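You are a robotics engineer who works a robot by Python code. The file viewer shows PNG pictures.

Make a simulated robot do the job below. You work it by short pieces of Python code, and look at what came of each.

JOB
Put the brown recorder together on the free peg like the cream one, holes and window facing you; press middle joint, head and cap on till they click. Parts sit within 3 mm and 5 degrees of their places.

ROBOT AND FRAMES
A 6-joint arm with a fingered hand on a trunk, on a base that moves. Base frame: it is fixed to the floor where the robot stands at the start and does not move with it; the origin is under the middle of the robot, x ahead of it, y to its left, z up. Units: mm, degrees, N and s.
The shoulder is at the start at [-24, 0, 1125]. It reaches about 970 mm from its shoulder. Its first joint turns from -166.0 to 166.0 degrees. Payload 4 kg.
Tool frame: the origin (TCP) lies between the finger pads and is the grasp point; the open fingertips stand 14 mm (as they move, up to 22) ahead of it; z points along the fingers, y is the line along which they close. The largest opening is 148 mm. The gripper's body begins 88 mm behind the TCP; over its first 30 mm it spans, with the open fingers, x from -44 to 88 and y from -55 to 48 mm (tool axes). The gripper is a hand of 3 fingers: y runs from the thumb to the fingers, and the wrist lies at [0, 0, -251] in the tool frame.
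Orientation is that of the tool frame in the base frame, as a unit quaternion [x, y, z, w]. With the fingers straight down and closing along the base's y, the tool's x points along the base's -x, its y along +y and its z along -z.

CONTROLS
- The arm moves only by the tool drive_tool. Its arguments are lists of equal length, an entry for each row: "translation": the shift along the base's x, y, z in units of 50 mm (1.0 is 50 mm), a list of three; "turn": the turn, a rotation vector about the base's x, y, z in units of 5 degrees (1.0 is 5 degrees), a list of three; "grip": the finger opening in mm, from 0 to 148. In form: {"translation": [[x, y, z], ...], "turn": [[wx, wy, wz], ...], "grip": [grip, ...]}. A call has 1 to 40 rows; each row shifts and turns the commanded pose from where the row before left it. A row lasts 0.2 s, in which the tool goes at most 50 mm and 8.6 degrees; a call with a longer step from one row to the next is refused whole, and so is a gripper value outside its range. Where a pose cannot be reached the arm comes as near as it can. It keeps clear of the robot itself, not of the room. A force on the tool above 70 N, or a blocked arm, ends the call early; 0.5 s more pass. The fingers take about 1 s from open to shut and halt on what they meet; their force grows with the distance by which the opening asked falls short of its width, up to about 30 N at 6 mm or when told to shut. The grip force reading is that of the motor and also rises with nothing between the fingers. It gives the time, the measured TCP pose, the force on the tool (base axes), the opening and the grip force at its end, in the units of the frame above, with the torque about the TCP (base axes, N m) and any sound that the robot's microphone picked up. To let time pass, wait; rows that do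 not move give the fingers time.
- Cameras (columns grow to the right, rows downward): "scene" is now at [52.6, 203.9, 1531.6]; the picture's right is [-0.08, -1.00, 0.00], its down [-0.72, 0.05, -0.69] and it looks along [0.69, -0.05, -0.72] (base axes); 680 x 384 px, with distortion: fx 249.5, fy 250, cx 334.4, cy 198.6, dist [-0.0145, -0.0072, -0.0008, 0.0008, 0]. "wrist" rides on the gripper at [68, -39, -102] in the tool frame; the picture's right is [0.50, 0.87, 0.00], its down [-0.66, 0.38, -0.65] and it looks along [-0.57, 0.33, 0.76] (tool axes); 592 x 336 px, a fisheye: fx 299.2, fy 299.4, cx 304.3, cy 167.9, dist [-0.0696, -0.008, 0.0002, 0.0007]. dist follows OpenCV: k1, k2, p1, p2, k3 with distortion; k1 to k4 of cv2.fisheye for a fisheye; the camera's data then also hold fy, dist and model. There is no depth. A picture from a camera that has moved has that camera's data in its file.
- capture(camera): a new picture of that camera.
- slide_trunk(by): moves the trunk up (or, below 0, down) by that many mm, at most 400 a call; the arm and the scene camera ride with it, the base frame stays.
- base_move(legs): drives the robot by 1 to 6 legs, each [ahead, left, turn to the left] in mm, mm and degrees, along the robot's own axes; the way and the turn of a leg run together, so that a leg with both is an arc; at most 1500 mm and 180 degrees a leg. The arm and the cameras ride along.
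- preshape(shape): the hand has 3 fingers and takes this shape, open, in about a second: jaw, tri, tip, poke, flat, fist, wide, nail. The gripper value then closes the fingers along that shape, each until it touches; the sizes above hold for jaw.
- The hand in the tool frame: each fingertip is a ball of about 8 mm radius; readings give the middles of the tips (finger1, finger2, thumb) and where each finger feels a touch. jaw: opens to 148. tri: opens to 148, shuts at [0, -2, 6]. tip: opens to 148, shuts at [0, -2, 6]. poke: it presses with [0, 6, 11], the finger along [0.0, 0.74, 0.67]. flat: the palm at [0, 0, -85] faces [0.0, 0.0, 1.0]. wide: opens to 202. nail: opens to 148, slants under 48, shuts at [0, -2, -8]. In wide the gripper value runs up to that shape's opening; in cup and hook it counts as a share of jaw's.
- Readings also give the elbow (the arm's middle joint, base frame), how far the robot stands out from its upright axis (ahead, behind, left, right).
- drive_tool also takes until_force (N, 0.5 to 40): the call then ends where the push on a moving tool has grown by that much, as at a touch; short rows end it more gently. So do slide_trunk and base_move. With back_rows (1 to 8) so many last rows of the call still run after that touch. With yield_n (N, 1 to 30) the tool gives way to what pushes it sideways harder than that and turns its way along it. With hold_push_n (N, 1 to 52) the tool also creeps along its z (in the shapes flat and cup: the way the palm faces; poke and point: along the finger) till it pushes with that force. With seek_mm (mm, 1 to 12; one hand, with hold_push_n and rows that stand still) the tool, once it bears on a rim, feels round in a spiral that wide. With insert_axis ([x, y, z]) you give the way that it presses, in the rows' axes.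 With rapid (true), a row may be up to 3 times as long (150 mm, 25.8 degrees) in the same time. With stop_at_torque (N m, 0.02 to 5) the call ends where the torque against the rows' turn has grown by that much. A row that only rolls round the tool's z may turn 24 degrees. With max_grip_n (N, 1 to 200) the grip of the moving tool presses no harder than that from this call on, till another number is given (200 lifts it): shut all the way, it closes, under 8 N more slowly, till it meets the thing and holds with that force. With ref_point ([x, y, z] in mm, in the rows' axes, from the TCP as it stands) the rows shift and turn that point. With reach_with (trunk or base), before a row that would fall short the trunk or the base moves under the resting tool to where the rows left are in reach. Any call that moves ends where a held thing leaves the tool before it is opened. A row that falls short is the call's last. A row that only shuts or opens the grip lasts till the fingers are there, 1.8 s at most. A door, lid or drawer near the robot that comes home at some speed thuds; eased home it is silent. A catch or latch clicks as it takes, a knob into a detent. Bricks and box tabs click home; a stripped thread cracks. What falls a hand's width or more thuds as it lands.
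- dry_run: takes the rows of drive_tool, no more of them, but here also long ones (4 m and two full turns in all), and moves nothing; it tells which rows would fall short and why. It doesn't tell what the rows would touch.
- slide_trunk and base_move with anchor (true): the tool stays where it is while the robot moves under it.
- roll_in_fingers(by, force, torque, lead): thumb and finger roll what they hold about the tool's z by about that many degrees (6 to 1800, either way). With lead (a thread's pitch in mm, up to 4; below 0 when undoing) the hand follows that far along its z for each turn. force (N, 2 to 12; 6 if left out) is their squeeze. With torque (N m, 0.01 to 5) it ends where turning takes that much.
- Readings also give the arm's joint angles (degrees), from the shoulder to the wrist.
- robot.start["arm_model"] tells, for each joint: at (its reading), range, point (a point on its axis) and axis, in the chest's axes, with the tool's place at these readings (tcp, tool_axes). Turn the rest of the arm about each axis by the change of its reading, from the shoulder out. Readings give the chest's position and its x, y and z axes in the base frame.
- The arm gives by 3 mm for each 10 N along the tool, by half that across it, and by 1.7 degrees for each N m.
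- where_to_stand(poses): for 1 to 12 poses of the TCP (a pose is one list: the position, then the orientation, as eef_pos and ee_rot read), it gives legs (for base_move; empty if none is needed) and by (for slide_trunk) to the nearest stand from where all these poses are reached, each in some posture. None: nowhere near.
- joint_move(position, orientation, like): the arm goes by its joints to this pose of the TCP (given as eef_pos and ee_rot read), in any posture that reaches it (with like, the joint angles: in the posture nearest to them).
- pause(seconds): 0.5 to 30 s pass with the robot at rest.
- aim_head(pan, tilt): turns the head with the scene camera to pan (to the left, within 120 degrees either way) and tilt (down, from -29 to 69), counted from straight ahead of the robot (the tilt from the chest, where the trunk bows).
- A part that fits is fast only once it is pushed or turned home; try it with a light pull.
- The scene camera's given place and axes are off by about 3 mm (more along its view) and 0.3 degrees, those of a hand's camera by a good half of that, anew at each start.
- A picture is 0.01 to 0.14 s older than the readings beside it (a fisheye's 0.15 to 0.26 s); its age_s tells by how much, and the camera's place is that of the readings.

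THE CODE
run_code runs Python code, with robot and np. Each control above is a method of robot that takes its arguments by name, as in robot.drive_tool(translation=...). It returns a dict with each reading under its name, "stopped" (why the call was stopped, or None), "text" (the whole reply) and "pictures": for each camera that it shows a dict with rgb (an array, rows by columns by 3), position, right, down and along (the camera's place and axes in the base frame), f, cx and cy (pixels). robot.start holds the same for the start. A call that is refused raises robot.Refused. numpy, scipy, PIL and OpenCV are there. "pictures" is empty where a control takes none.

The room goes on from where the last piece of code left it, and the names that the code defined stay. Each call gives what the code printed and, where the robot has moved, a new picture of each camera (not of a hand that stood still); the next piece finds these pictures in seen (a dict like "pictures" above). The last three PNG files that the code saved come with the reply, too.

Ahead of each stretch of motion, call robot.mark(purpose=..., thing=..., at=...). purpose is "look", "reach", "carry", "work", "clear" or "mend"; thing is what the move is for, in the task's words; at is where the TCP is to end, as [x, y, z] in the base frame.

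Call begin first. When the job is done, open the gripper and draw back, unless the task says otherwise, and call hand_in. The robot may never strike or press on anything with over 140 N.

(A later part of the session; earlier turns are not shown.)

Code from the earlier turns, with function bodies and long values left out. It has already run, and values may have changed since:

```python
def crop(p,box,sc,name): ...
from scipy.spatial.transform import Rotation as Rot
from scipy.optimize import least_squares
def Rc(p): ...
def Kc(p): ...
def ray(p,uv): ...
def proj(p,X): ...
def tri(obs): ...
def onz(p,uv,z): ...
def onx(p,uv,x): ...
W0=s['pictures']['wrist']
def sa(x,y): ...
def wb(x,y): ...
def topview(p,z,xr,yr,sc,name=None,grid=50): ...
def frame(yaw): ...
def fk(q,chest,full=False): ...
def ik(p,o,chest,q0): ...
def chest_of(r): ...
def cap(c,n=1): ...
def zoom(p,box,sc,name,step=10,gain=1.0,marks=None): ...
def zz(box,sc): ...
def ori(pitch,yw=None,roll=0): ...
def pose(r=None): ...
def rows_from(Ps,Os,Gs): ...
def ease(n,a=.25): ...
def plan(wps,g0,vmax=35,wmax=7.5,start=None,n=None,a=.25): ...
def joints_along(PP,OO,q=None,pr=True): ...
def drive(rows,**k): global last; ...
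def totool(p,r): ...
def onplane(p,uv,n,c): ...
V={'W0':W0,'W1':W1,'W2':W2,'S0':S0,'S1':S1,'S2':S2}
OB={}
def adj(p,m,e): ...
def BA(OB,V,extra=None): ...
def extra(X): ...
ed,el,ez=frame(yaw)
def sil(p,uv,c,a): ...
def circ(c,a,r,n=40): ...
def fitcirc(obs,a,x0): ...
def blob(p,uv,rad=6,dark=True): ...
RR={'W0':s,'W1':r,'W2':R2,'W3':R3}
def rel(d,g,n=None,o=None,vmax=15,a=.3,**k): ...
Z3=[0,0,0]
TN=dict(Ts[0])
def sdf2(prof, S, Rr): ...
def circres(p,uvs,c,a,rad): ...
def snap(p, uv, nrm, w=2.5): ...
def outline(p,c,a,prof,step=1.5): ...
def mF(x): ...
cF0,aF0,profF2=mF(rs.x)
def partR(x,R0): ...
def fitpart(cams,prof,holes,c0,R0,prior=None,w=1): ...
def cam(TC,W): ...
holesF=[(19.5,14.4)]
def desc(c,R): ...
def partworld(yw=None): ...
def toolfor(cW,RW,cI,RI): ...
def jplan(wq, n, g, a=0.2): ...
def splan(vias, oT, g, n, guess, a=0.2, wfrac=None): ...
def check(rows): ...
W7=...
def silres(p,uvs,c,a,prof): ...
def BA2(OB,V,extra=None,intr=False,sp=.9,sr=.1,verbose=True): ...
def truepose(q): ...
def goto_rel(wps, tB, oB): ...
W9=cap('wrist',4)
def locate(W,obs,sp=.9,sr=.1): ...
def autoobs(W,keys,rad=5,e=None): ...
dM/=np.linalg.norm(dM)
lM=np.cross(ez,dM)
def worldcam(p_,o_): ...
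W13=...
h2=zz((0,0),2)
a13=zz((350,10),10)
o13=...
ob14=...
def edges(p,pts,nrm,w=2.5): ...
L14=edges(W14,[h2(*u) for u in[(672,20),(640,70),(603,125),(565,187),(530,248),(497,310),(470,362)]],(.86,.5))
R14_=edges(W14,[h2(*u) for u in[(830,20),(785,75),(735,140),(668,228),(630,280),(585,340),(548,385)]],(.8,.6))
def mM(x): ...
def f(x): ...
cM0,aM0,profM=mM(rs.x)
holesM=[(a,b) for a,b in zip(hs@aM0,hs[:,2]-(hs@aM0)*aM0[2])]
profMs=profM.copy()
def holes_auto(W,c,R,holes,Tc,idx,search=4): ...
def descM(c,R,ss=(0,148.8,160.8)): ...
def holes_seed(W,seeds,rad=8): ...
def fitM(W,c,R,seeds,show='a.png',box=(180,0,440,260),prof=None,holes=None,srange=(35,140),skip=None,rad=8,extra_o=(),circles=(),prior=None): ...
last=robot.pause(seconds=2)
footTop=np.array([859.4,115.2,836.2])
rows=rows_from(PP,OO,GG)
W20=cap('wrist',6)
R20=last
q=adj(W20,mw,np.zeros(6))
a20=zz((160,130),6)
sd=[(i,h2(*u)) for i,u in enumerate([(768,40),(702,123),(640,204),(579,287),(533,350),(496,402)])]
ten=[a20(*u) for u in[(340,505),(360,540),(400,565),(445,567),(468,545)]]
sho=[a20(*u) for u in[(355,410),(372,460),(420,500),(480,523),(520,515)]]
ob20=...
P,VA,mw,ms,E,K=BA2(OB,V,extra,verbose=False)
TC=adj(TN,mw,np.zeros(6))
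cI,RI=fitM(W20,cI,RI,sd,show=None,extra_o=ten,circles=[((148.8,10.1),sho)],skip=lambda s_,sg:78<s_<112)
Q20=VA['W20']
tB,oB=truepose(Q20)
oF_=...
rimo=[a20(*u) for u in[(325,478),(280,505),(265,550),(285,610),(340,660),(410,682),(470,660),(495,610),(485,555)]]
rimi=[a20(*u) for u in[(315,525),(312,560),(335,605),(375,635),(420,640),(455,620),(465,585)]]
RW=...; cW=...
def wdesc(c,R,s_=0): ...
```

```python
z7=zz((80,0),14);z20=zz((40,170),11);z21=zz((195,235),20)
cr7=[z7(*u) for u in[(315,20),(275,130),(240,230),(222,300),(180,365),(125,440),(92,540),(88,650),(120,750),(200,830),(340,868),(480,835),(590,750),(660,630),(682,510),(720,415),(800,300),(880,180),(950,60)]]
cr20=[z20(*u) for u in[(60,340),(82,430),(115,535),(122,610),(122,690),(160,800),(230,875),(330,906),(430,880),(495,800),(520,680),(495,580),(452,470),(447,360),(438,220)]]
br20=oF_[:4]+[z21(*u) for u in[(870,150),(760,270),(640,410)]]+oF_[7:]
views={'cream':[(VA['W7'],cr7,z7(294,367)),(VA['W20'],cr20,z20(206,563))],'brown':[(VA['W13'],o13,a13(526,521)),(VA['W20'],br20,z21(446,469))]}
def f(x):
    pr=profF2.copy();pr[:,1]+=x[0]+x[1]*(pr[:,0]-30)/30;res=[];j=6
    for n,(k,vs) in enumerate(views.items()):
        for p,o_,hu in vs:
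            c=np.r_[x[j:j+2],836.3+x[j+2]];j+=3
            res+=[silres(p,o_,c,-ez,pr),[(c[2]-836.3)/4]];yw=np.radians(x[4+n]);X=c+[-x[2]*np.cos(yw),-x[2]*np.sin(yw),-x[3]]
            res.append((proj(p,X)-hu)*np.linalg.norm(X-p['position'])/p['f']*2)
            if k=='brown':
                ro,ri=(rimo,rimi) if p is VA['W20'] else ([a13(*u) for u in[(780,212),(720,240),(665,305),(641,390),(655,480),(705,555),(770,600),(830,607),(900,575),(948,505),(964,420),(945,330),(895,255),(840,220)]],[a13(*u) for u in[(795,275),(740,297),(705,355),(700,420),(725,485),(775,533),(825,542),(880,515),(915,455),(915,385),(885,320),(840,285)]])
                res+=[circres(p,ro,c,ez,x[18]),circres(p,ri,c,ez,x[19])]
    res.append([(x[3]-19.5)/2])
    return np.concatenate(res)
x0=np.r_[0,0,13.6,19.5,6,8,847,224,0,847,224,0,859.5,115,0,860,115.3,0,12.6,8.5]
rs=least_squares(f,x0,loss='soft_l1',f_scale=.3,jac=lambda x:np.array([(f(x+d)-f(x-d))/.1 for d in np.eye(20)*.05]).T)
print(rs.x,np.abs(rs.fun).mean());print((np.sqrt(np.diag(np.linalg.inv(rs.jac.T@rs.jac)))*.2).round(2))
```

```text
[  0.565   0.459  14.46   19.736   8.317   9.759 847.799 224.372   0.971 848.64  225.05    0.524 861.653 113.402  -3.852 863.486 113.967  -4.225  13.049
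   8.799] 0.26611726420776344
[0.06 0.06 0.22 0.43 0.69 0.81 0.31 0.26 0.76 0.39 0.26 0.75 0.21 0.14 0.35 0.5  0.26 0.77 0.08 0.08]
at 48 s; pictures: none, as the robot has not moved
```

```python
Q20=VA['W20'];z22=zz((20,0),4)
hs=[(i,blob(W20,z22(*u),r_)) for i,u,r_ in[(1,(149,104),9),(2,(121,293),8),(3,(113,476),6),(4,(119,612),6),(5,(133,722),5)]]
oc=[snap(W20,z22(*u),(1,0),2) for u in[(122,30),(100,130),(85,240),(77,360),(80,480),(88,590),(97,690),(310,30),(280,140),(252,250),(232,360),(222,470),(217,580),(217,670)]]
for dr in(0,.3):
    pr=profMs.copy();pr[2:5,1]+=dr
    cC,RC=fitpart([(Q20,oc,[],hs)],pr,holesM,np.array([847,224,985.]),partworld(),prior=lambda c,R:R[:2,2]*100);wdesc(cC,RC,148.8)
# the same with the brown joint's own lying pose
cL,RL=fitpart([(VA['W14'],L14+R14_,[],[(i+1,u) for i,(k,u) in enumerate(ob14[:5])])],profMs,holesM,cM0,Rot.from_matrix(np.c_[ez,np.cross(dM,ez),dM]));print('lying roll',np.degrees(RL.as_matrix()[:,0]@-lM),cL)
```

```text
res 0.18 max 0.77 sd [0.49 0.31 0.29 0.12 0.16 0.64]
at [847.6 224.9 837. ] lean deg x,y [-0.2  0.1] yaw 6.5
res 0.18 max 0.51 sd [0.44 0.33 0.28 0.13 0.13 0.65]
at [847.9 225.1 836.6] lean deg x,y [-0.1  0.2] yaw 6.5
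res 0.14 max 0.45 sd [0.24 0.34 0.96 0.55 0.38 0.15]
lying roll 2.8856360505374967 [782.99  161.628 788.819]
at 48 s; pictures: none, as the robot has not moved
```

```python
rim13o=[a13(*u) for u in[(780,212),(720,240),(665,305),(641,390),(655,480),(705,555),(770,600),(830,607),(900,575),(948,505),(964,420),(945,330),(895,255),(840,220)]]
rim13i=[a13(*u) for u in[(795,275),(740,297),(705,355),(700,420),(725,485),(775,533),(825,542),(880,515),(915,455),(915,385),(885,320),(840,285)]]
def run(fixcream,rho=None):
    def f(x):
        res=[];j=6
        for n,(k,vs) in enumerate(views.items()):
            pr=profF2.copy();pr[:,1]+=x[[0,20][n]]+x[[1,21][n]]*(pr[:,0]-30)/30
            for p,o_,hu in vs:
                c=np.r_[x[j:j+2],836.3+x[j+2]];j+=3
                res+=[silres(p,o_,c,-ez,pr),[(c[2]-836.3)/.7]];yw=np.radians(x[4+n]);X=c+[-x[2]*np.cos(yw),-x[2]*np.sin(yw),-x[3]]
                res.append((proj(p,X)-hu)*np.linalg.norm(X-p['position'])/p['f']*2)
                if k=='brown':
                    ro,ri=(rimo,rimi) if p is VA['W20'] else (rim13o,rim13i)
                    res+=[circres(p,ro,c,ez,x[18]),circres(p,ri,c,ez,x[19])]
        res.append([(x[3]-19.5)/2,(x[4]-6.3)*fixcream,0 if rho is None else (x[2]-rho)*10])
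        return np.concatenate(res)
    rs=least_squares(f,np.r_[x0,0,0],loss='soft_l1',f_scale=.3,jac=lambda x:np.array([(f(x+d)-f(x-d))/.1 for d in np.eye(22)*.05]).T)
    print(rs.x.round(1),np.abs(rs.fun).mean().round(3))
run(0);run(5);run(0,13.7)
```

```text
[  0.7   0.4  14.2  19.8   8.   10.1 848.1 224.6   0.  848.8 225.2  -0.  859.5 114.8  -0.  860.6 115.3  -0.1  12.7   8.6  -0.    0.3] 0.263
[  0.7   0.4  13.7  20.8   6.3  12.  848.  224.6   0.  848.8 225.1  -0.  859.5 114.8  -0.  860.6 115.3  -0.1  12.7   8.6  -0.    0.3] 0.266
[  0.7   0.4  13.7  20.6   7.   11.7 848.1 224.6   0.  848.8 225.2  -0.  859.5 114.8  -0.  860.6 115.3  -0.1  12.7   8.6  -0.    0.3] 0.265
at 48 s; pictures: none, as the robot has not moved
```

```python
tB,oB=truepose(VA['W20'])
p1,o1=toolfor(np.array([860.6,115.1,836.3+3+160.8]),partworld(11.0),cI,RI)
PP,OO,GG=plan(goto_rel([(p1,o1,0)],tB,oB),0,n=4);print(p1-tB,joints_along(PP,OO)[-1])
drive(rows_from(PP,OO,GG))
W21=cap('wrist',6);R21=last
def locW(W,keys=('c h4','c h5','c h6','c foot hole')):
    return locate(W,autoobs(W,keys,5))
Q21=locW(W21)
zoom(W21,(160,130,320,310),6,'a.png',gain=1.5,marks=np.vstack([outline(TC,cI,-RI.as_matrix()[:,2],profMs,3),outline(Q21,np.array([860.6,115.3,836.3]),-ez,profF2,3)]))
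zoom(W21,(0,0,592,336),2,'b.png',gain=1.3,step=50,marks=proj(Q21,[P[k] for k in P if not k.startswith('m h')]))
tB,oB=truepose(Q21);wdesc(tB+oB.apply(cI),oB*RI,160.8)
```

```text
max joint step [1.63  0.333 0.487 3.925 0.591 0.377] end [-16.111  57.087 120.876  16.131 -96.492  87.508   0.   ] maxerr 5.931145194153859e-13
[ 1.658 -4.279 -9.123] [-16.111  57.087 120.876  16.131 -96.492  87.508   0.   ]
{'stopped': None, 'eef_pos': [851.0, 103.7, 910.5], 'ee_rot': [0.702, 0.011, 0.712, 0.014], 'wrist_force': [0.1, -0.2, -0.7], 'torque': [-0.01, 0.04, -0.01], 'gripper_width': 21.5, 'gripper_force': 4.8, 'fingertips': [[5.3, 7.5, 6.4], [-12.7, 8.0, 2.9], [0.5, -23.8, 6.2]], 'joint angles': [-16.0, 57.0, 0.0, 121.0, 15.9, -96.5, 87.4]}
['touch: [[4.6, 1.6, 5.7], [-13.7, 1.7, 6.3], [-0.1, -19.0, 7.1]]', "joints allow a turn about the tool's z of: [80.0, -260.0]"]
e [ 1.51   0.988  0.559 -0.076 -0.033 -0.037] res [0.3 0.  0.2 0.3]
at [862.3 114.3 839.6] lean deg x,y [0.  0.3] yaw 11.1
at 49 s; pictures: scene, wrist, a.png, b.png
```

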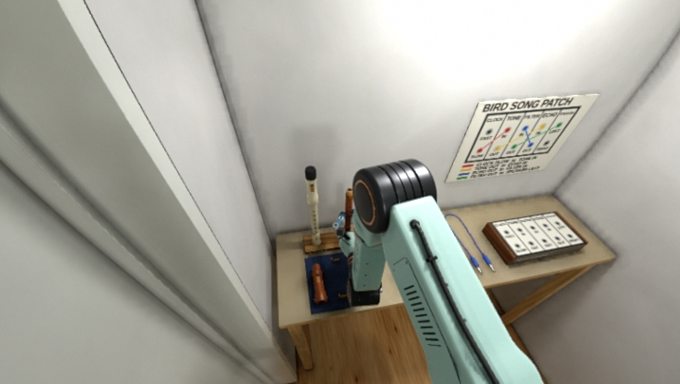

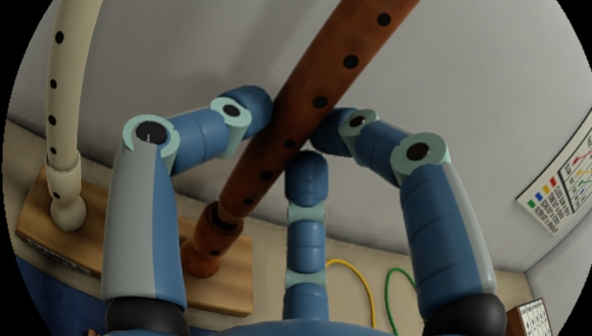

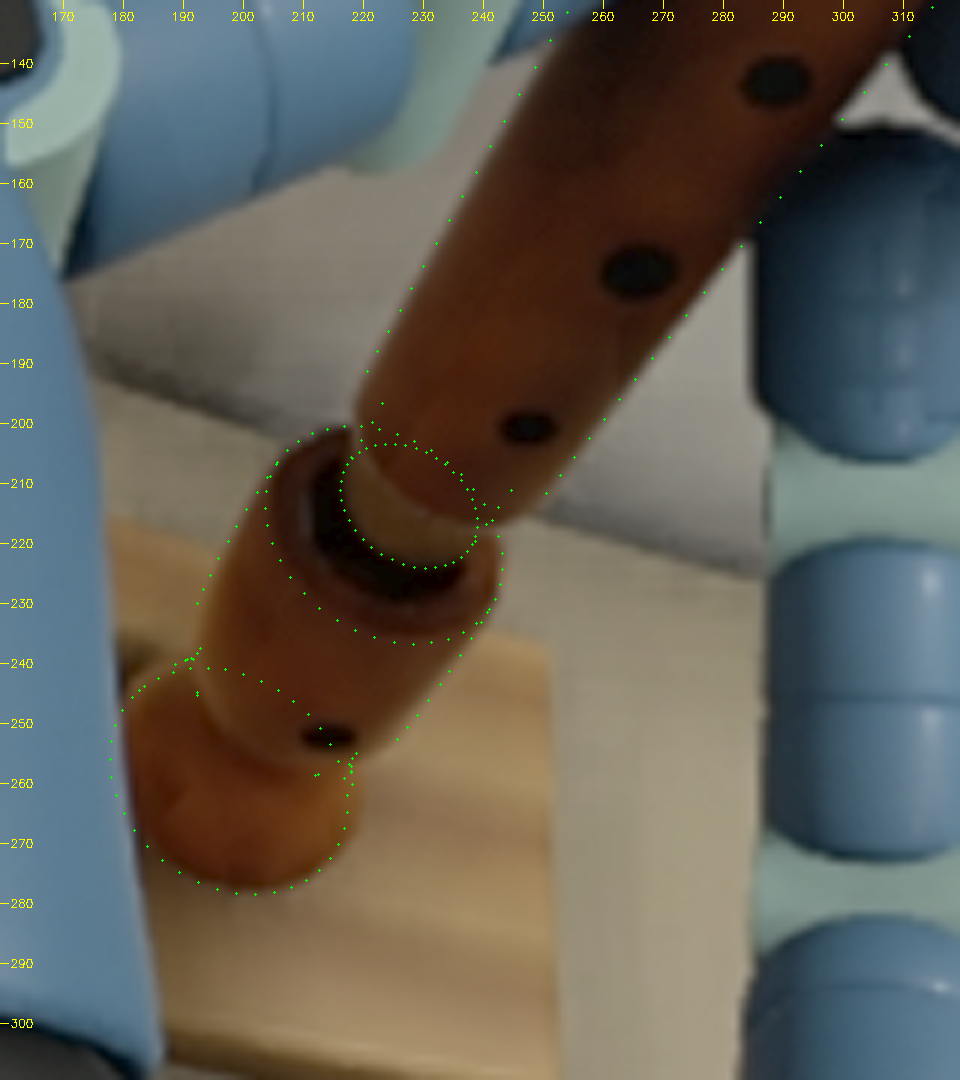

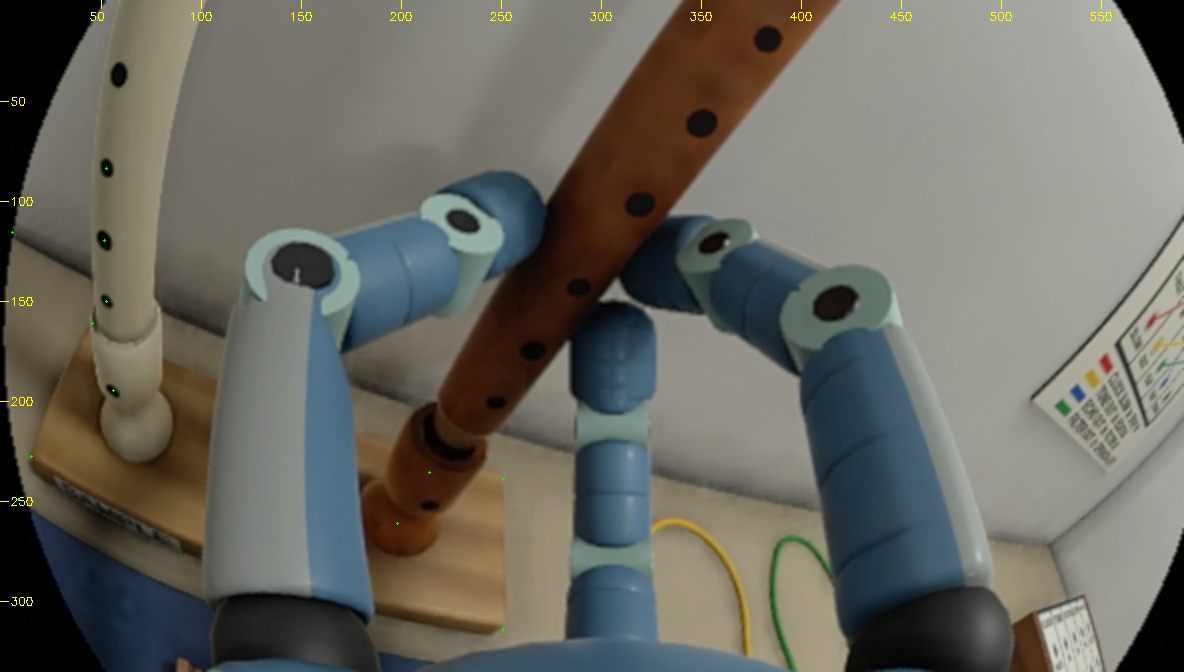

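```python
robot.mark(purpose="work",thing="middle joint",at=[849,104.5,894])
D=np.array([[0,0,0],[-1.8,.8,-1],[-2.1,.9,-3.5],[-2.1,.9,-6],[-2.1,.9,-9],[-2.1,.9,-12],[-2.1,.9,-15],[-2.1,.9,-18]])
def steps(D,g=0,**k):
    D=np.array(D,float);n=len(D)-1
    return drive(dict(translation=(np.diff(D,axis=0)/50).tolist(),turn=[Z3]*n,grip=list(g) if isinstance(g,list) else [g]*n),**k)
steps(D,until_force=3)
W22=cap('wrist',6);R22=last;Q22=locW(W22);tB,oB=truepose(Q22);wdesc(tB+oB.apply(cI),oB*RI,160.8)
zoom(W22,(160,130,320,310),6,'a.png',gain=1.5,marks=np.vstack([outline(TC,cI,-RI.as_matrix()[:,2],profMs,3)]))
```

```text
{'stopped': "stopped in row 3: the force on the tool changed by as much as was asked; the commanded pose now lies on the row's line, as far along as the tool got", 'eef_pos': [848.2, 106.0, 907.8], 'ee_rot': [0.701, 0.013, 0.712, 0.013], 'wrist_force': [0.2, 0.0, 1.8], 'torque': [0.01, -0.01, -0.02], 'gripper_width': 21.1, 'gripper_force': 5.1, 'fingertips': [[5.3, 7.5, 6.4], [-12.7, 8.0, 2.9], [0.5, -23.8, 6.2]], 'joint angles': [-16.3, 57.2, 0.0, 121.1, 16.1, -96.9, 87.5]}
['touch: [[4.8, 2.6, 6.6], [-13.2, 2.0, 5.6], [-0.1, -18.5, 7.2]]', "joints allow a turn about the tool's z of: [80.0, -260.0]", "stopped in row 3: the force on the tool changed by as much as was asked; the commanded pose now lies on the row's line, as far along as the tool got"]
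e [-0.031  0.683 -0.799 -0.053 -0.038  0.021] res [0.4 0.1 0.2 0.6]
at [859.5 115.  837.8] lean deg x,y [-0.1  0.1] yaw 11.2
at 50 s; pictures: scene, wrist, a.png
```

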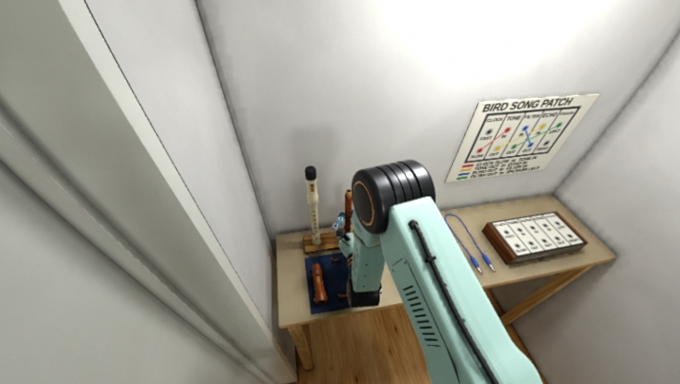

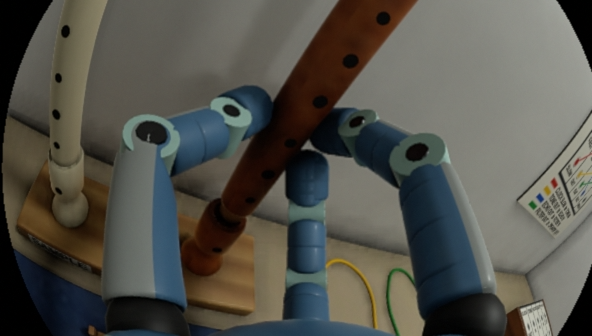

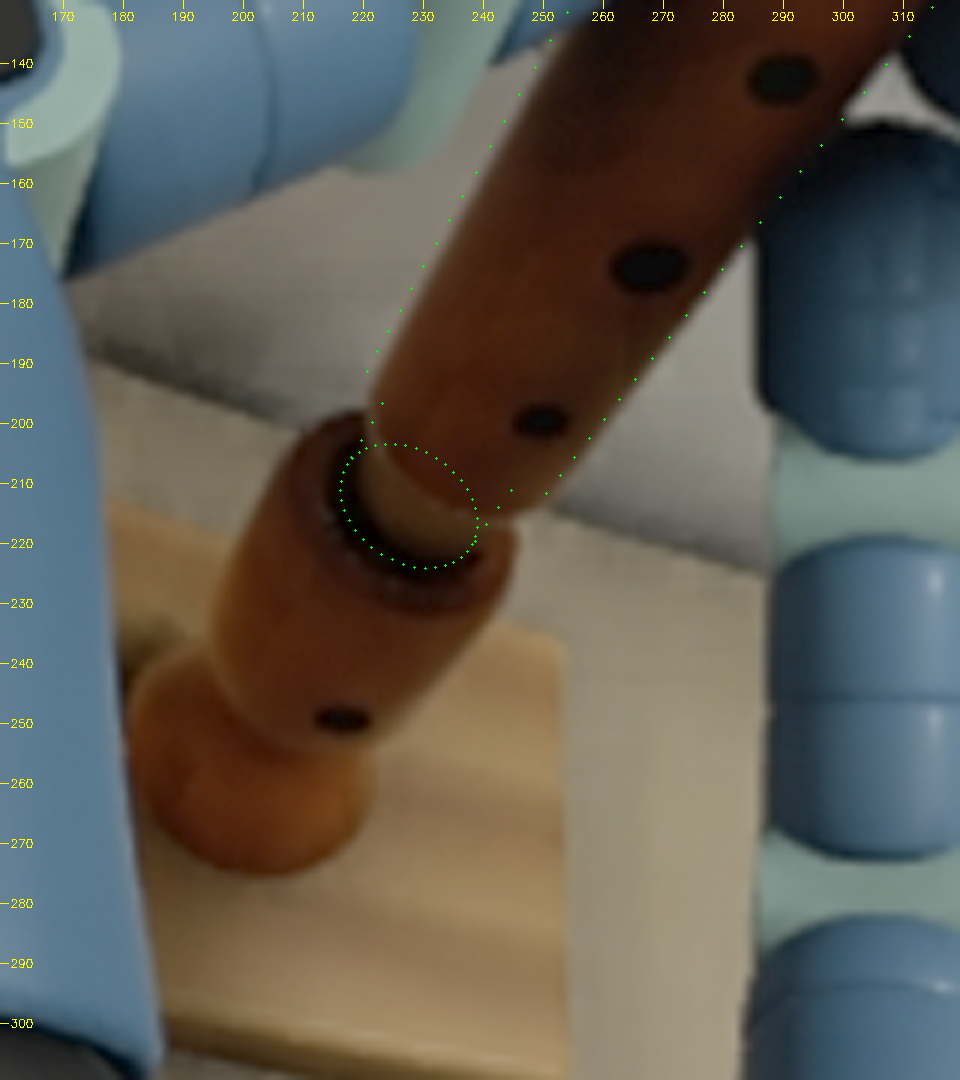

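```python
zoom(W22,(200,185,255,240),18,'a.png',gain=2.2,step=5)
zoom(W21,(200,185,255,240),18,'b.png',gain=2.2,step=5)
```

```text
at 50 s; pictures: a.png, b.png
```

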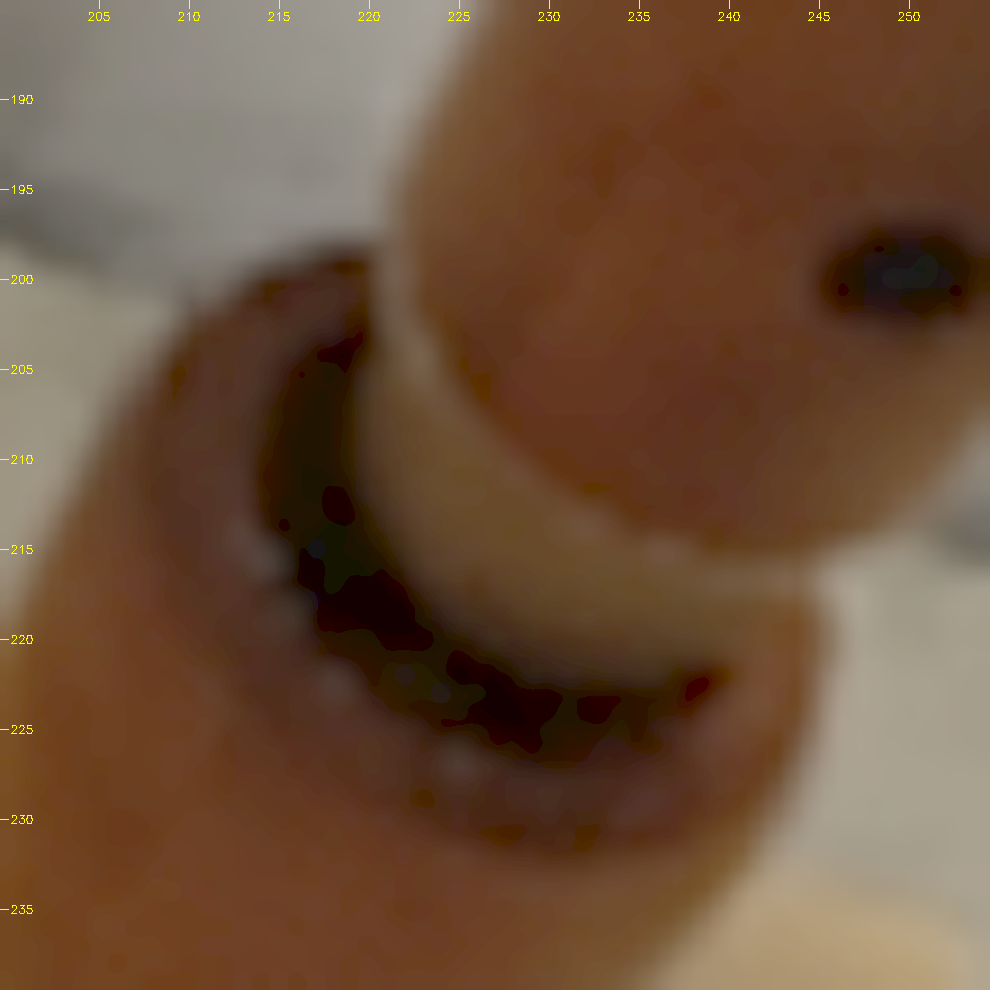

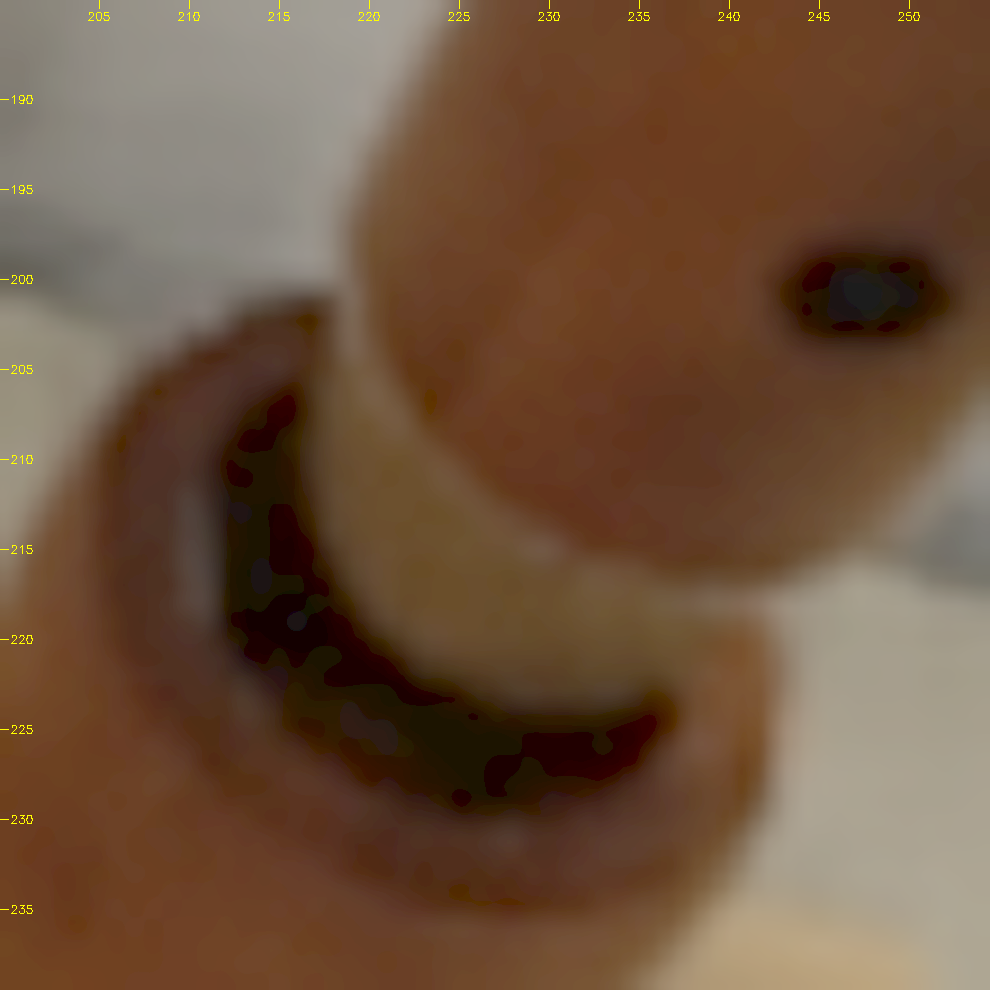

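```python
z18=zz((200,185),18)
def planecirc(Q,uvs,z,rad=None):
    X=np.array([onz(Q,u,z) for u in uvs])[:,:2]
    f=lambda x:np.linalg.norm(X-x[:2],axis=1)-(rad or x[2])
    rs=least_squares(f,[860,115,8.]);return rs.x.round(2),np.abs(rs.fun).max().round(2)
for Q_,inn,ten_,outr in((Q22,[(300,345),(265,400),(257,470),(275,560),(330,650),(420,725),(520,765),(620,768),(700,730),(735,680)],[(365,370),(355,450),(380,530),(440,610),(520,660),(610,684),(680,672)],[(340,243),(260,270),(185,330),(140,440),(165,590),(260,720),(400,830),(560,870),(700,840),(800,745),(835,640)]),
  (Q21,[(255,400),(220,470),(222,570),(260,670),(340,755),(440,805),(540,812),(630,780),(680,720)],[(310,400),(308,490),(335,580),(400,655),(480,700),(570,712),(650,690)],[(300,298),(200,325),(120,400),(95,520),(130,670),(230,800),(370,890),(520,915),(660,880),(760,780),(785,680)])):
    for z in(836.3,):
        print('inner',planecirc(Q_,[z18(*u) for u in inn],z),'outer',planecirc(Q_,[z18(*u) for u in outr],z),'tenon',planecirc(Q_,[z18(*u) for u in ten_],z),planecirc(Q_,[z18(*u) for u in ten_],z,7.3))
print(Q22['position'])
```

```text
inner (array([860.53, 114.55,   9.16]), np.float64(0.21)) outer (array([859.66, 115.09,  12.35]), np.float64(0.2)) tenon (array([863.25, 112.97,   7.71]), np.float64(0.08)) (array([862.79, 113.22,   8.  ]), np.float64(0.35))
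inner (array([861.83, 114.82,   8.83]), np.float64(0.32)) outer (array([861.06, 115.27,  12.28]), np.float64(0.27)) tenon (array([865.29, 113.49,   7.62]), np.float64(0.28)) (array([864.91, 113.66,   8.  ]), np.float64(0.44))
[747.183 146.525 970.825]
at 50 s; pictures: none, as the robot has not moved
```

```python
steps([[0,0,0],[-.6,.3,2],[-1.3,.5,2],[-1.3,.5,0],[-1.3,.5,-2.5],[-1.3,.5,-5],[-1.3,.5,-8],[-1.3,.5,-11],[-1.3,.5,-14],[-1.3,.5,-16]],until_force=4)
W22=cap('wrist',6);R22=last;Q22=locW(W22);tB,oB=truepose(Q22);wdesc(tB+oB.apply(cI),oB*RI,160.8)
zoom(W22,(180,160,280,280),8,'a.png',gain=1.9,marks=np.vstack([outline(TC,cI,-RI.as_matrix()[:,2],profMs,3)]))
```

```text
{'stopped': "stopped in row 5: the force on the tool changed by as much as was asked; the commanded pose now lies on the row's line, as far along as the tool got", 'eef_pos': [847.9, 104.9, 908.9], 'ee_rot': [0.702, 0.012, 0.712, 0.013], 'wrist_force': [0.5, 0.4, -0.3], 'torque': [-0.01, 0.01, 0.0], 'gripper_width': 20.8, 'gripper_force': 4.4, 'fingertips': [[3.4, 7.7, 5.9], [-12.7, 8.0, 2.9], [-0.4, -24.2, 5.8]], 'joint angles': [-16.2, 57.2, 0.0, 121.3, 16.1, -97.0, 87.6]}
['touch: [[2.7, 1.7, 7.6], [-12.4, 0.7, 6.4], [0.4, -19.3, 7.9]]', "joints allow a turn about the tool's z of: [80.0, -260.0]", "stopped in row 5: the force on the tool changed by as much as was asked; the commanded pose now lies on the row's line, as far along as the tool got"]
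e [ 0.58   1.226  0.54  -0.082 -0.039 -0.008] res [0.5 0.1 0.2 0.6]
at [858.1 114.5 837.9] lean deg x,y [-0.   0.1] yaw 11.1
at 52 s; pictures: scene, wrist, a.png
```

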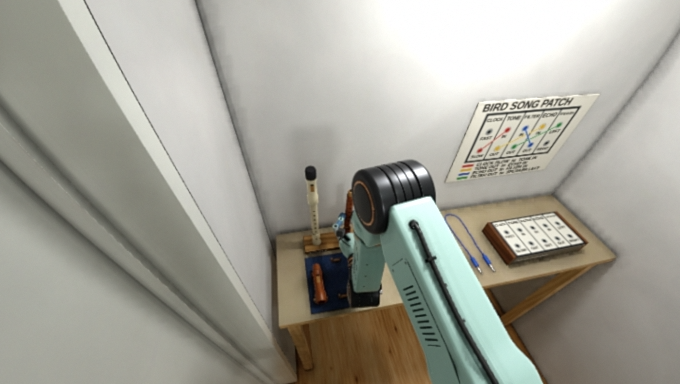

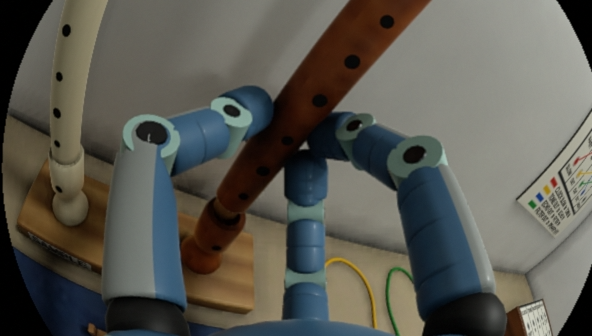

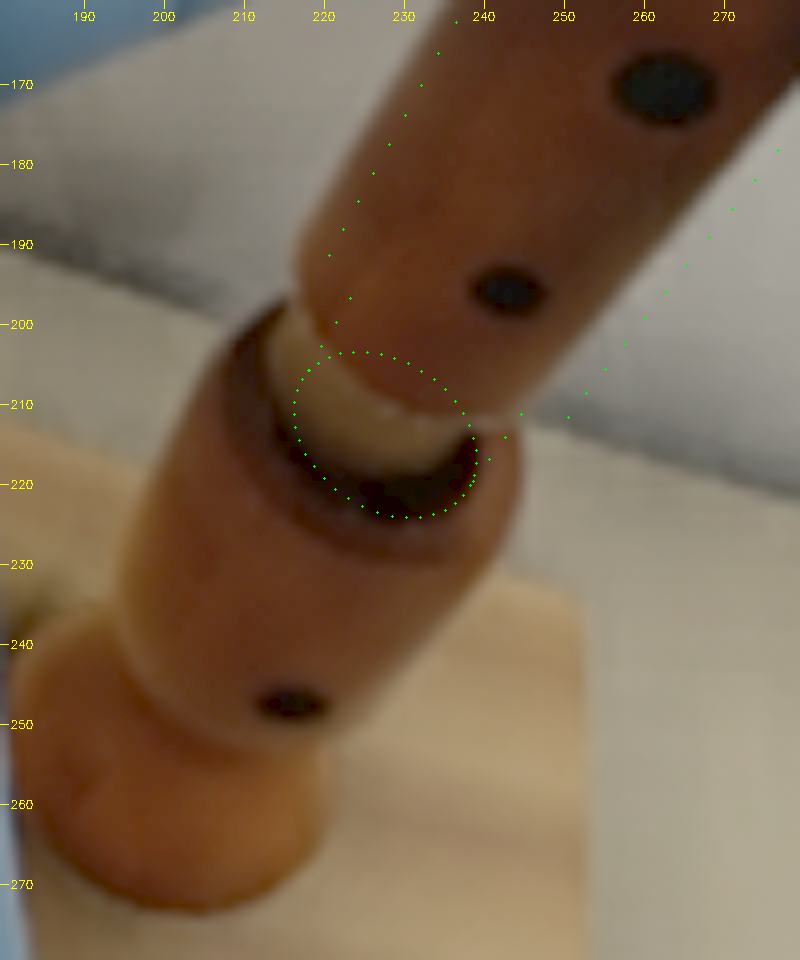

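```python
z8=zz((180,160),8)
zoom(W22,(200,185,255,240),18,'b.png',gain=2.2,step=5)
sd=[(0,(387,22)),(1,(352,61.5)),(2,(319.5,100.5)),(3,(287,140)),(4,z8(663,89)),(5,z8(508,291))]
ten=[z8(*u) for u in[(266,350),(285,410),(330,455),(390,475),(440,465)]];sho=[z8(*u) for u in[(297,270),(315,330),(360,385),(430,415),(490,415)]]
c2,R2_=fitM(W22,cI,RI,sd,extra_o=ten,circles=[((148.8,10.1),sho)],skip=lambda s_,sg:78<s_<112);descM(c2,R2_)
wdesc(tB+oB.apply(c2),oB*R2_,160.8)
for f_ in R22['fingertips']:
    w=R2_.inv().apply(np.array(f_)-c2);print('tip in part',w.round(1),np.hypot(*w[:2]).round(1))
```

```text
res 0.18 max 0.68 sd [0.16 0.19 0.54 0.46 0.21 0.08]
res 0.21 max 1.41 sd [0.18 0.21 0.59 0.45 0.22 0.1 ]
res 0.21 max 1.38 sd [0.18 0.22 0.6  0.46 0.22 0.1 ]
axis at x=0 [ 0.  -8.3 10.8] s 90.1 | axis dir y 4.1 z -0.1 deg | roll 5.0 [[89.9, -1.8, 10.7], [-58.5, -12.5, 10.9], [-70.5, -13.4, 11.0]]
at [860.7 117.  838.3] lean deg x,y [-1.1 -2. ] yaw 4.8
tip in part [  6.3  15.2 -85.6] 16.5
tip in part [   9.4   16.4 -101.6] 18.9
tip in part [  3.6 -16.2 -91.7] 16.6
at 52 s; pictures: b.png, a.png
```

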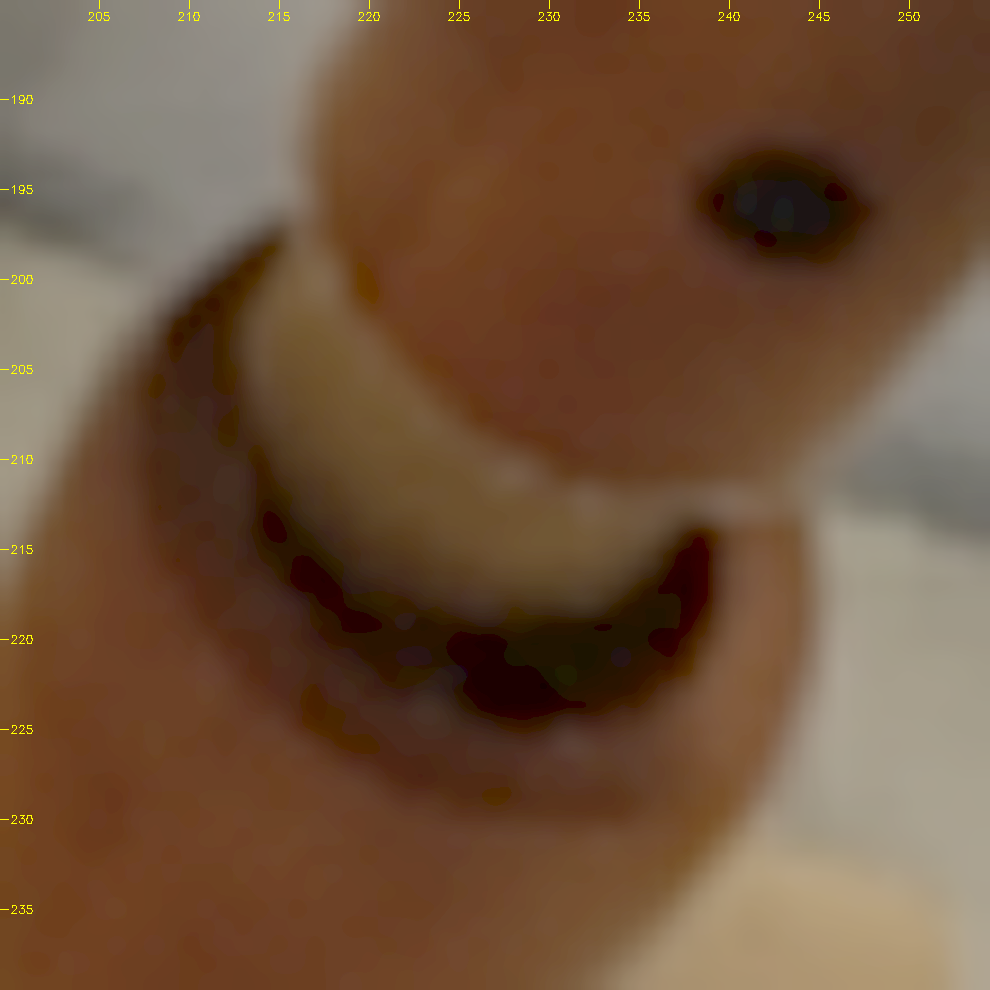

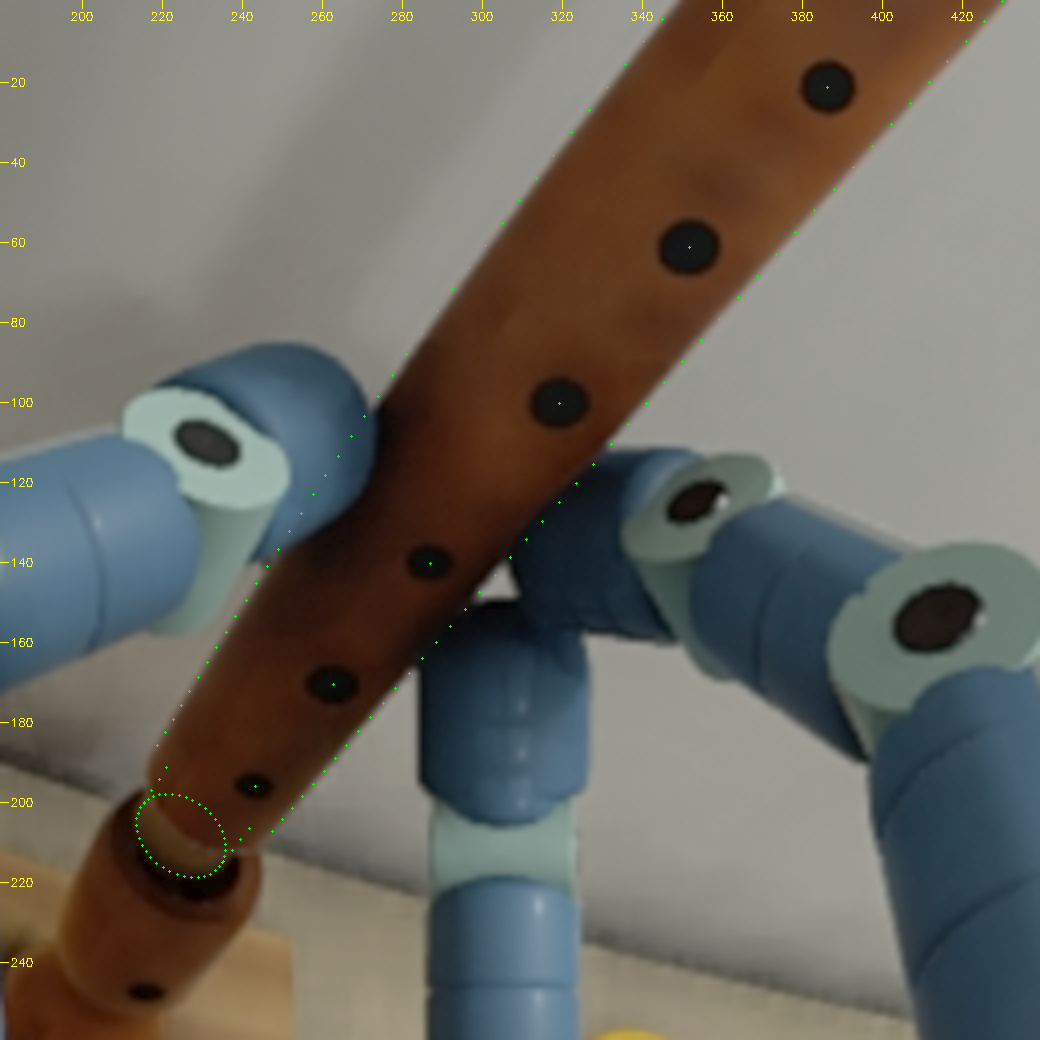

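```python
inn=[(255,480),(275,560),(330,635),(420,695),(520,728),(610,715),(685,670),(718,600),(715,535)]
outr=[(270,220),(195,275),(140,370),(140,480),(180,600),(260,700),(380,785),(520,825),(660,815),(770,740),(818,620),(808,520)]
print('inner',planecirc(Q22,[z18(*u) for u in inn],836.3),'outer',planecirc(Q22,[z18(*u) for u in outr],836.3))
ten_=[(245,310),(238,380),(265,465),(330,545),(420,600),(520,620),(610,610),(670,565)]
for z in(836.3,838.3): print(z,planecirc(Q22,[z18(*u) for u in ten_],z))
zoom(W0,(232,100,264,128),26,'a.png',gain=1.5,step=5,marks=outline(VA['W0'],cM0,aM0,profMs,1))
zoom(W13,(255,15,315,75),14,'b.png',gain=1.5,step=5,marks=outline(VA['W13'],cM0,aM0,profMs,1))
zoom(W9,(15,225,60,262),20,'c.png',gain=1.5,step=5,marks=outline(VA['W9'],cM0,aM0,profMs,1))
```

```text
inner (array([859.59, 114.92,   8.43]), np.float64(0.15)) outer (array([859.64, 115.15,  12.37]), np.float64(0.15))
836.3 (array([863.33, 116.25,   8.4 ]), np.float64(0.16))
838.3 (array([861.59, 116.7 ,   8.27]), np.float64(0.16))
at 52 s; pictures: a.png, b.png, c.png
```

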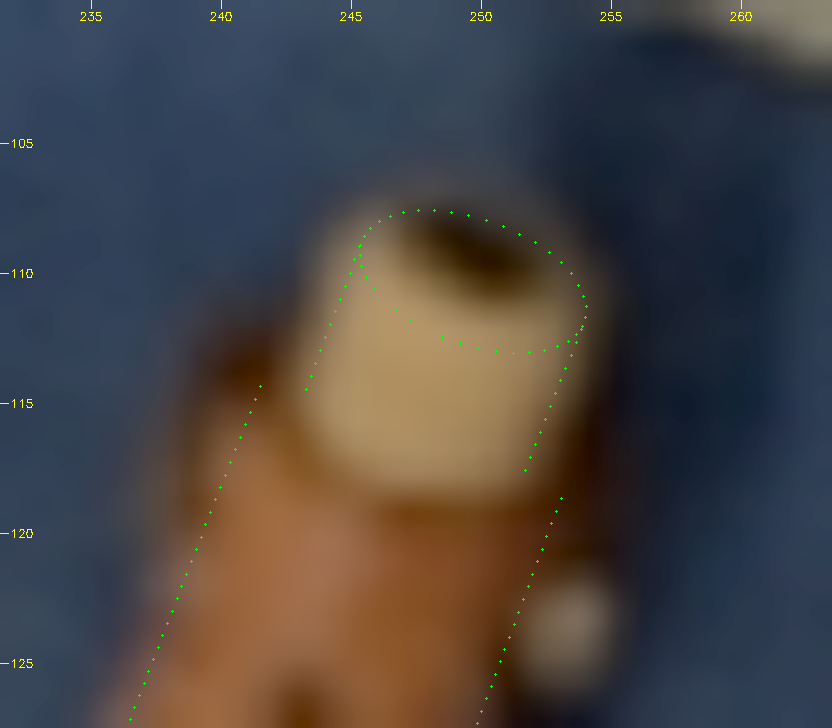

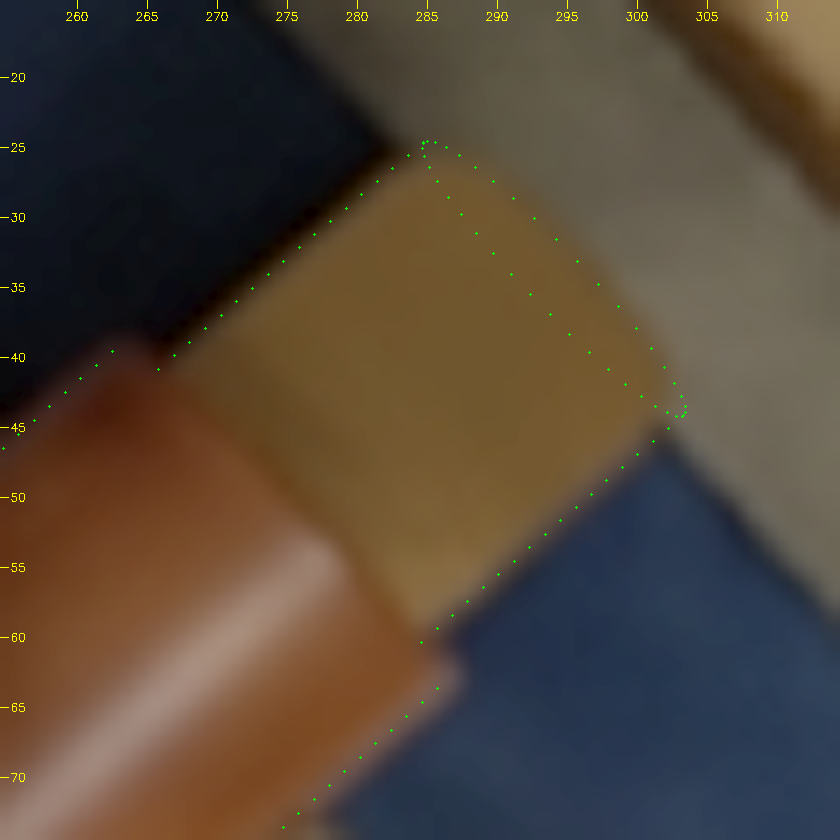

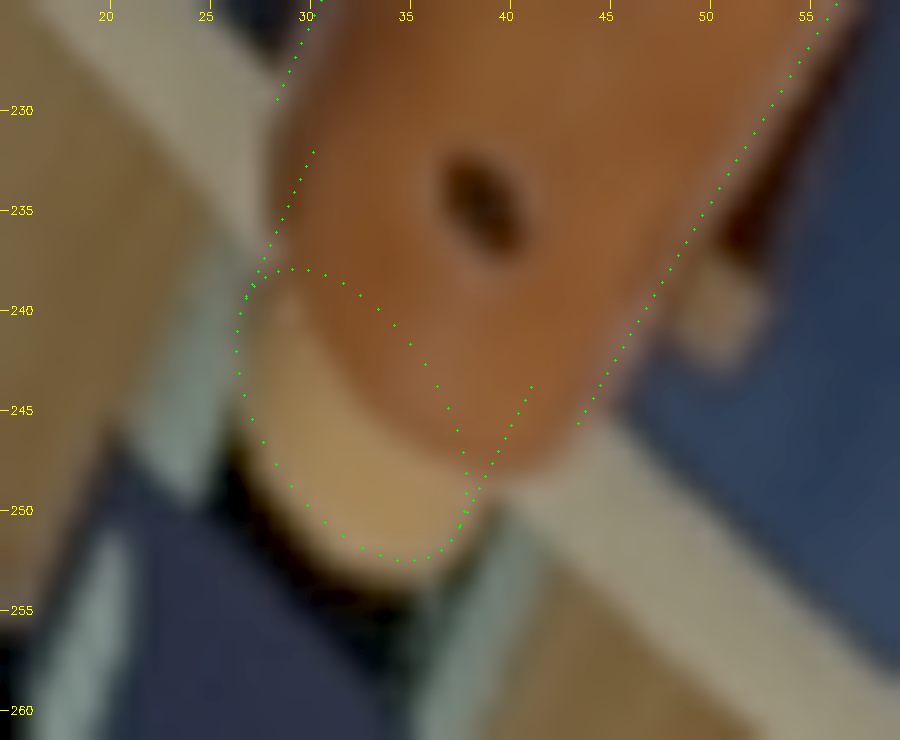

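```python
profMs=np.array([(-17.6,8.3),(-16.4,9.2),(0,9.2),(0.01,11.8),(75,11.3),(148.8,10.1),(148.81,7.9),(161.6,7.9),(162.6,7.0)])
ten22=[z18(*u) for u in ten_];sho22=[z18(*u) for u in[(300,150),(315,250),(390,370),(500,450),(620,485),(750,480),(830,450)]]
c2,R2_=fitM(W22,c2,R2_,sd,extra_o=ten22+sho22,skip=lambda s_,sg:70<s_<118,show=None);descM(c2,R2_)
wdesc(tB+oB.apply(c2),oB*R2_,162.6)
zoom(W22,(200,185,255,240),18,'b.png',gain=2.2,step=5,marks=np.vstack([outline(TC,c2,-R2_.as_matrix()[:,2],profMs,1),proj(TC,circ(c2-148.8*R2_.as_matrix()[:,2],R2_.as_matrix()[:,2],10.1)),proj(TC,circ(c2-161.6*R2_.as_matrix()[:,2],R2_.as_matrix()[:,2],7.9))]))
```

```text
res 0.43 max 4.54 sd [0.15 0.21 0.54 0.47 0.2  0.09]
res 0.43 max 4.54 sd [0.15 0.2  0.54 0.47 0.2  0.09]
res 0.43 max 4.54 sd [0.15 0.2  0.53 0.47 0.19 0.09]
axis at x=0 [ 0.  -8.4 10.4] s 90.5 | axis dir y 3.9 z -1.0 deg | roll 4.5 [[90.3, -2.3, 8.9], [-58.2, -12.3, 11.4], [-70.2, -13.1, 11.6]]
at [861.4 116.8 836.9] lean deg x,y [-2.  -1.8] yaw 4.4
at 52 s; pictures: b.png
```

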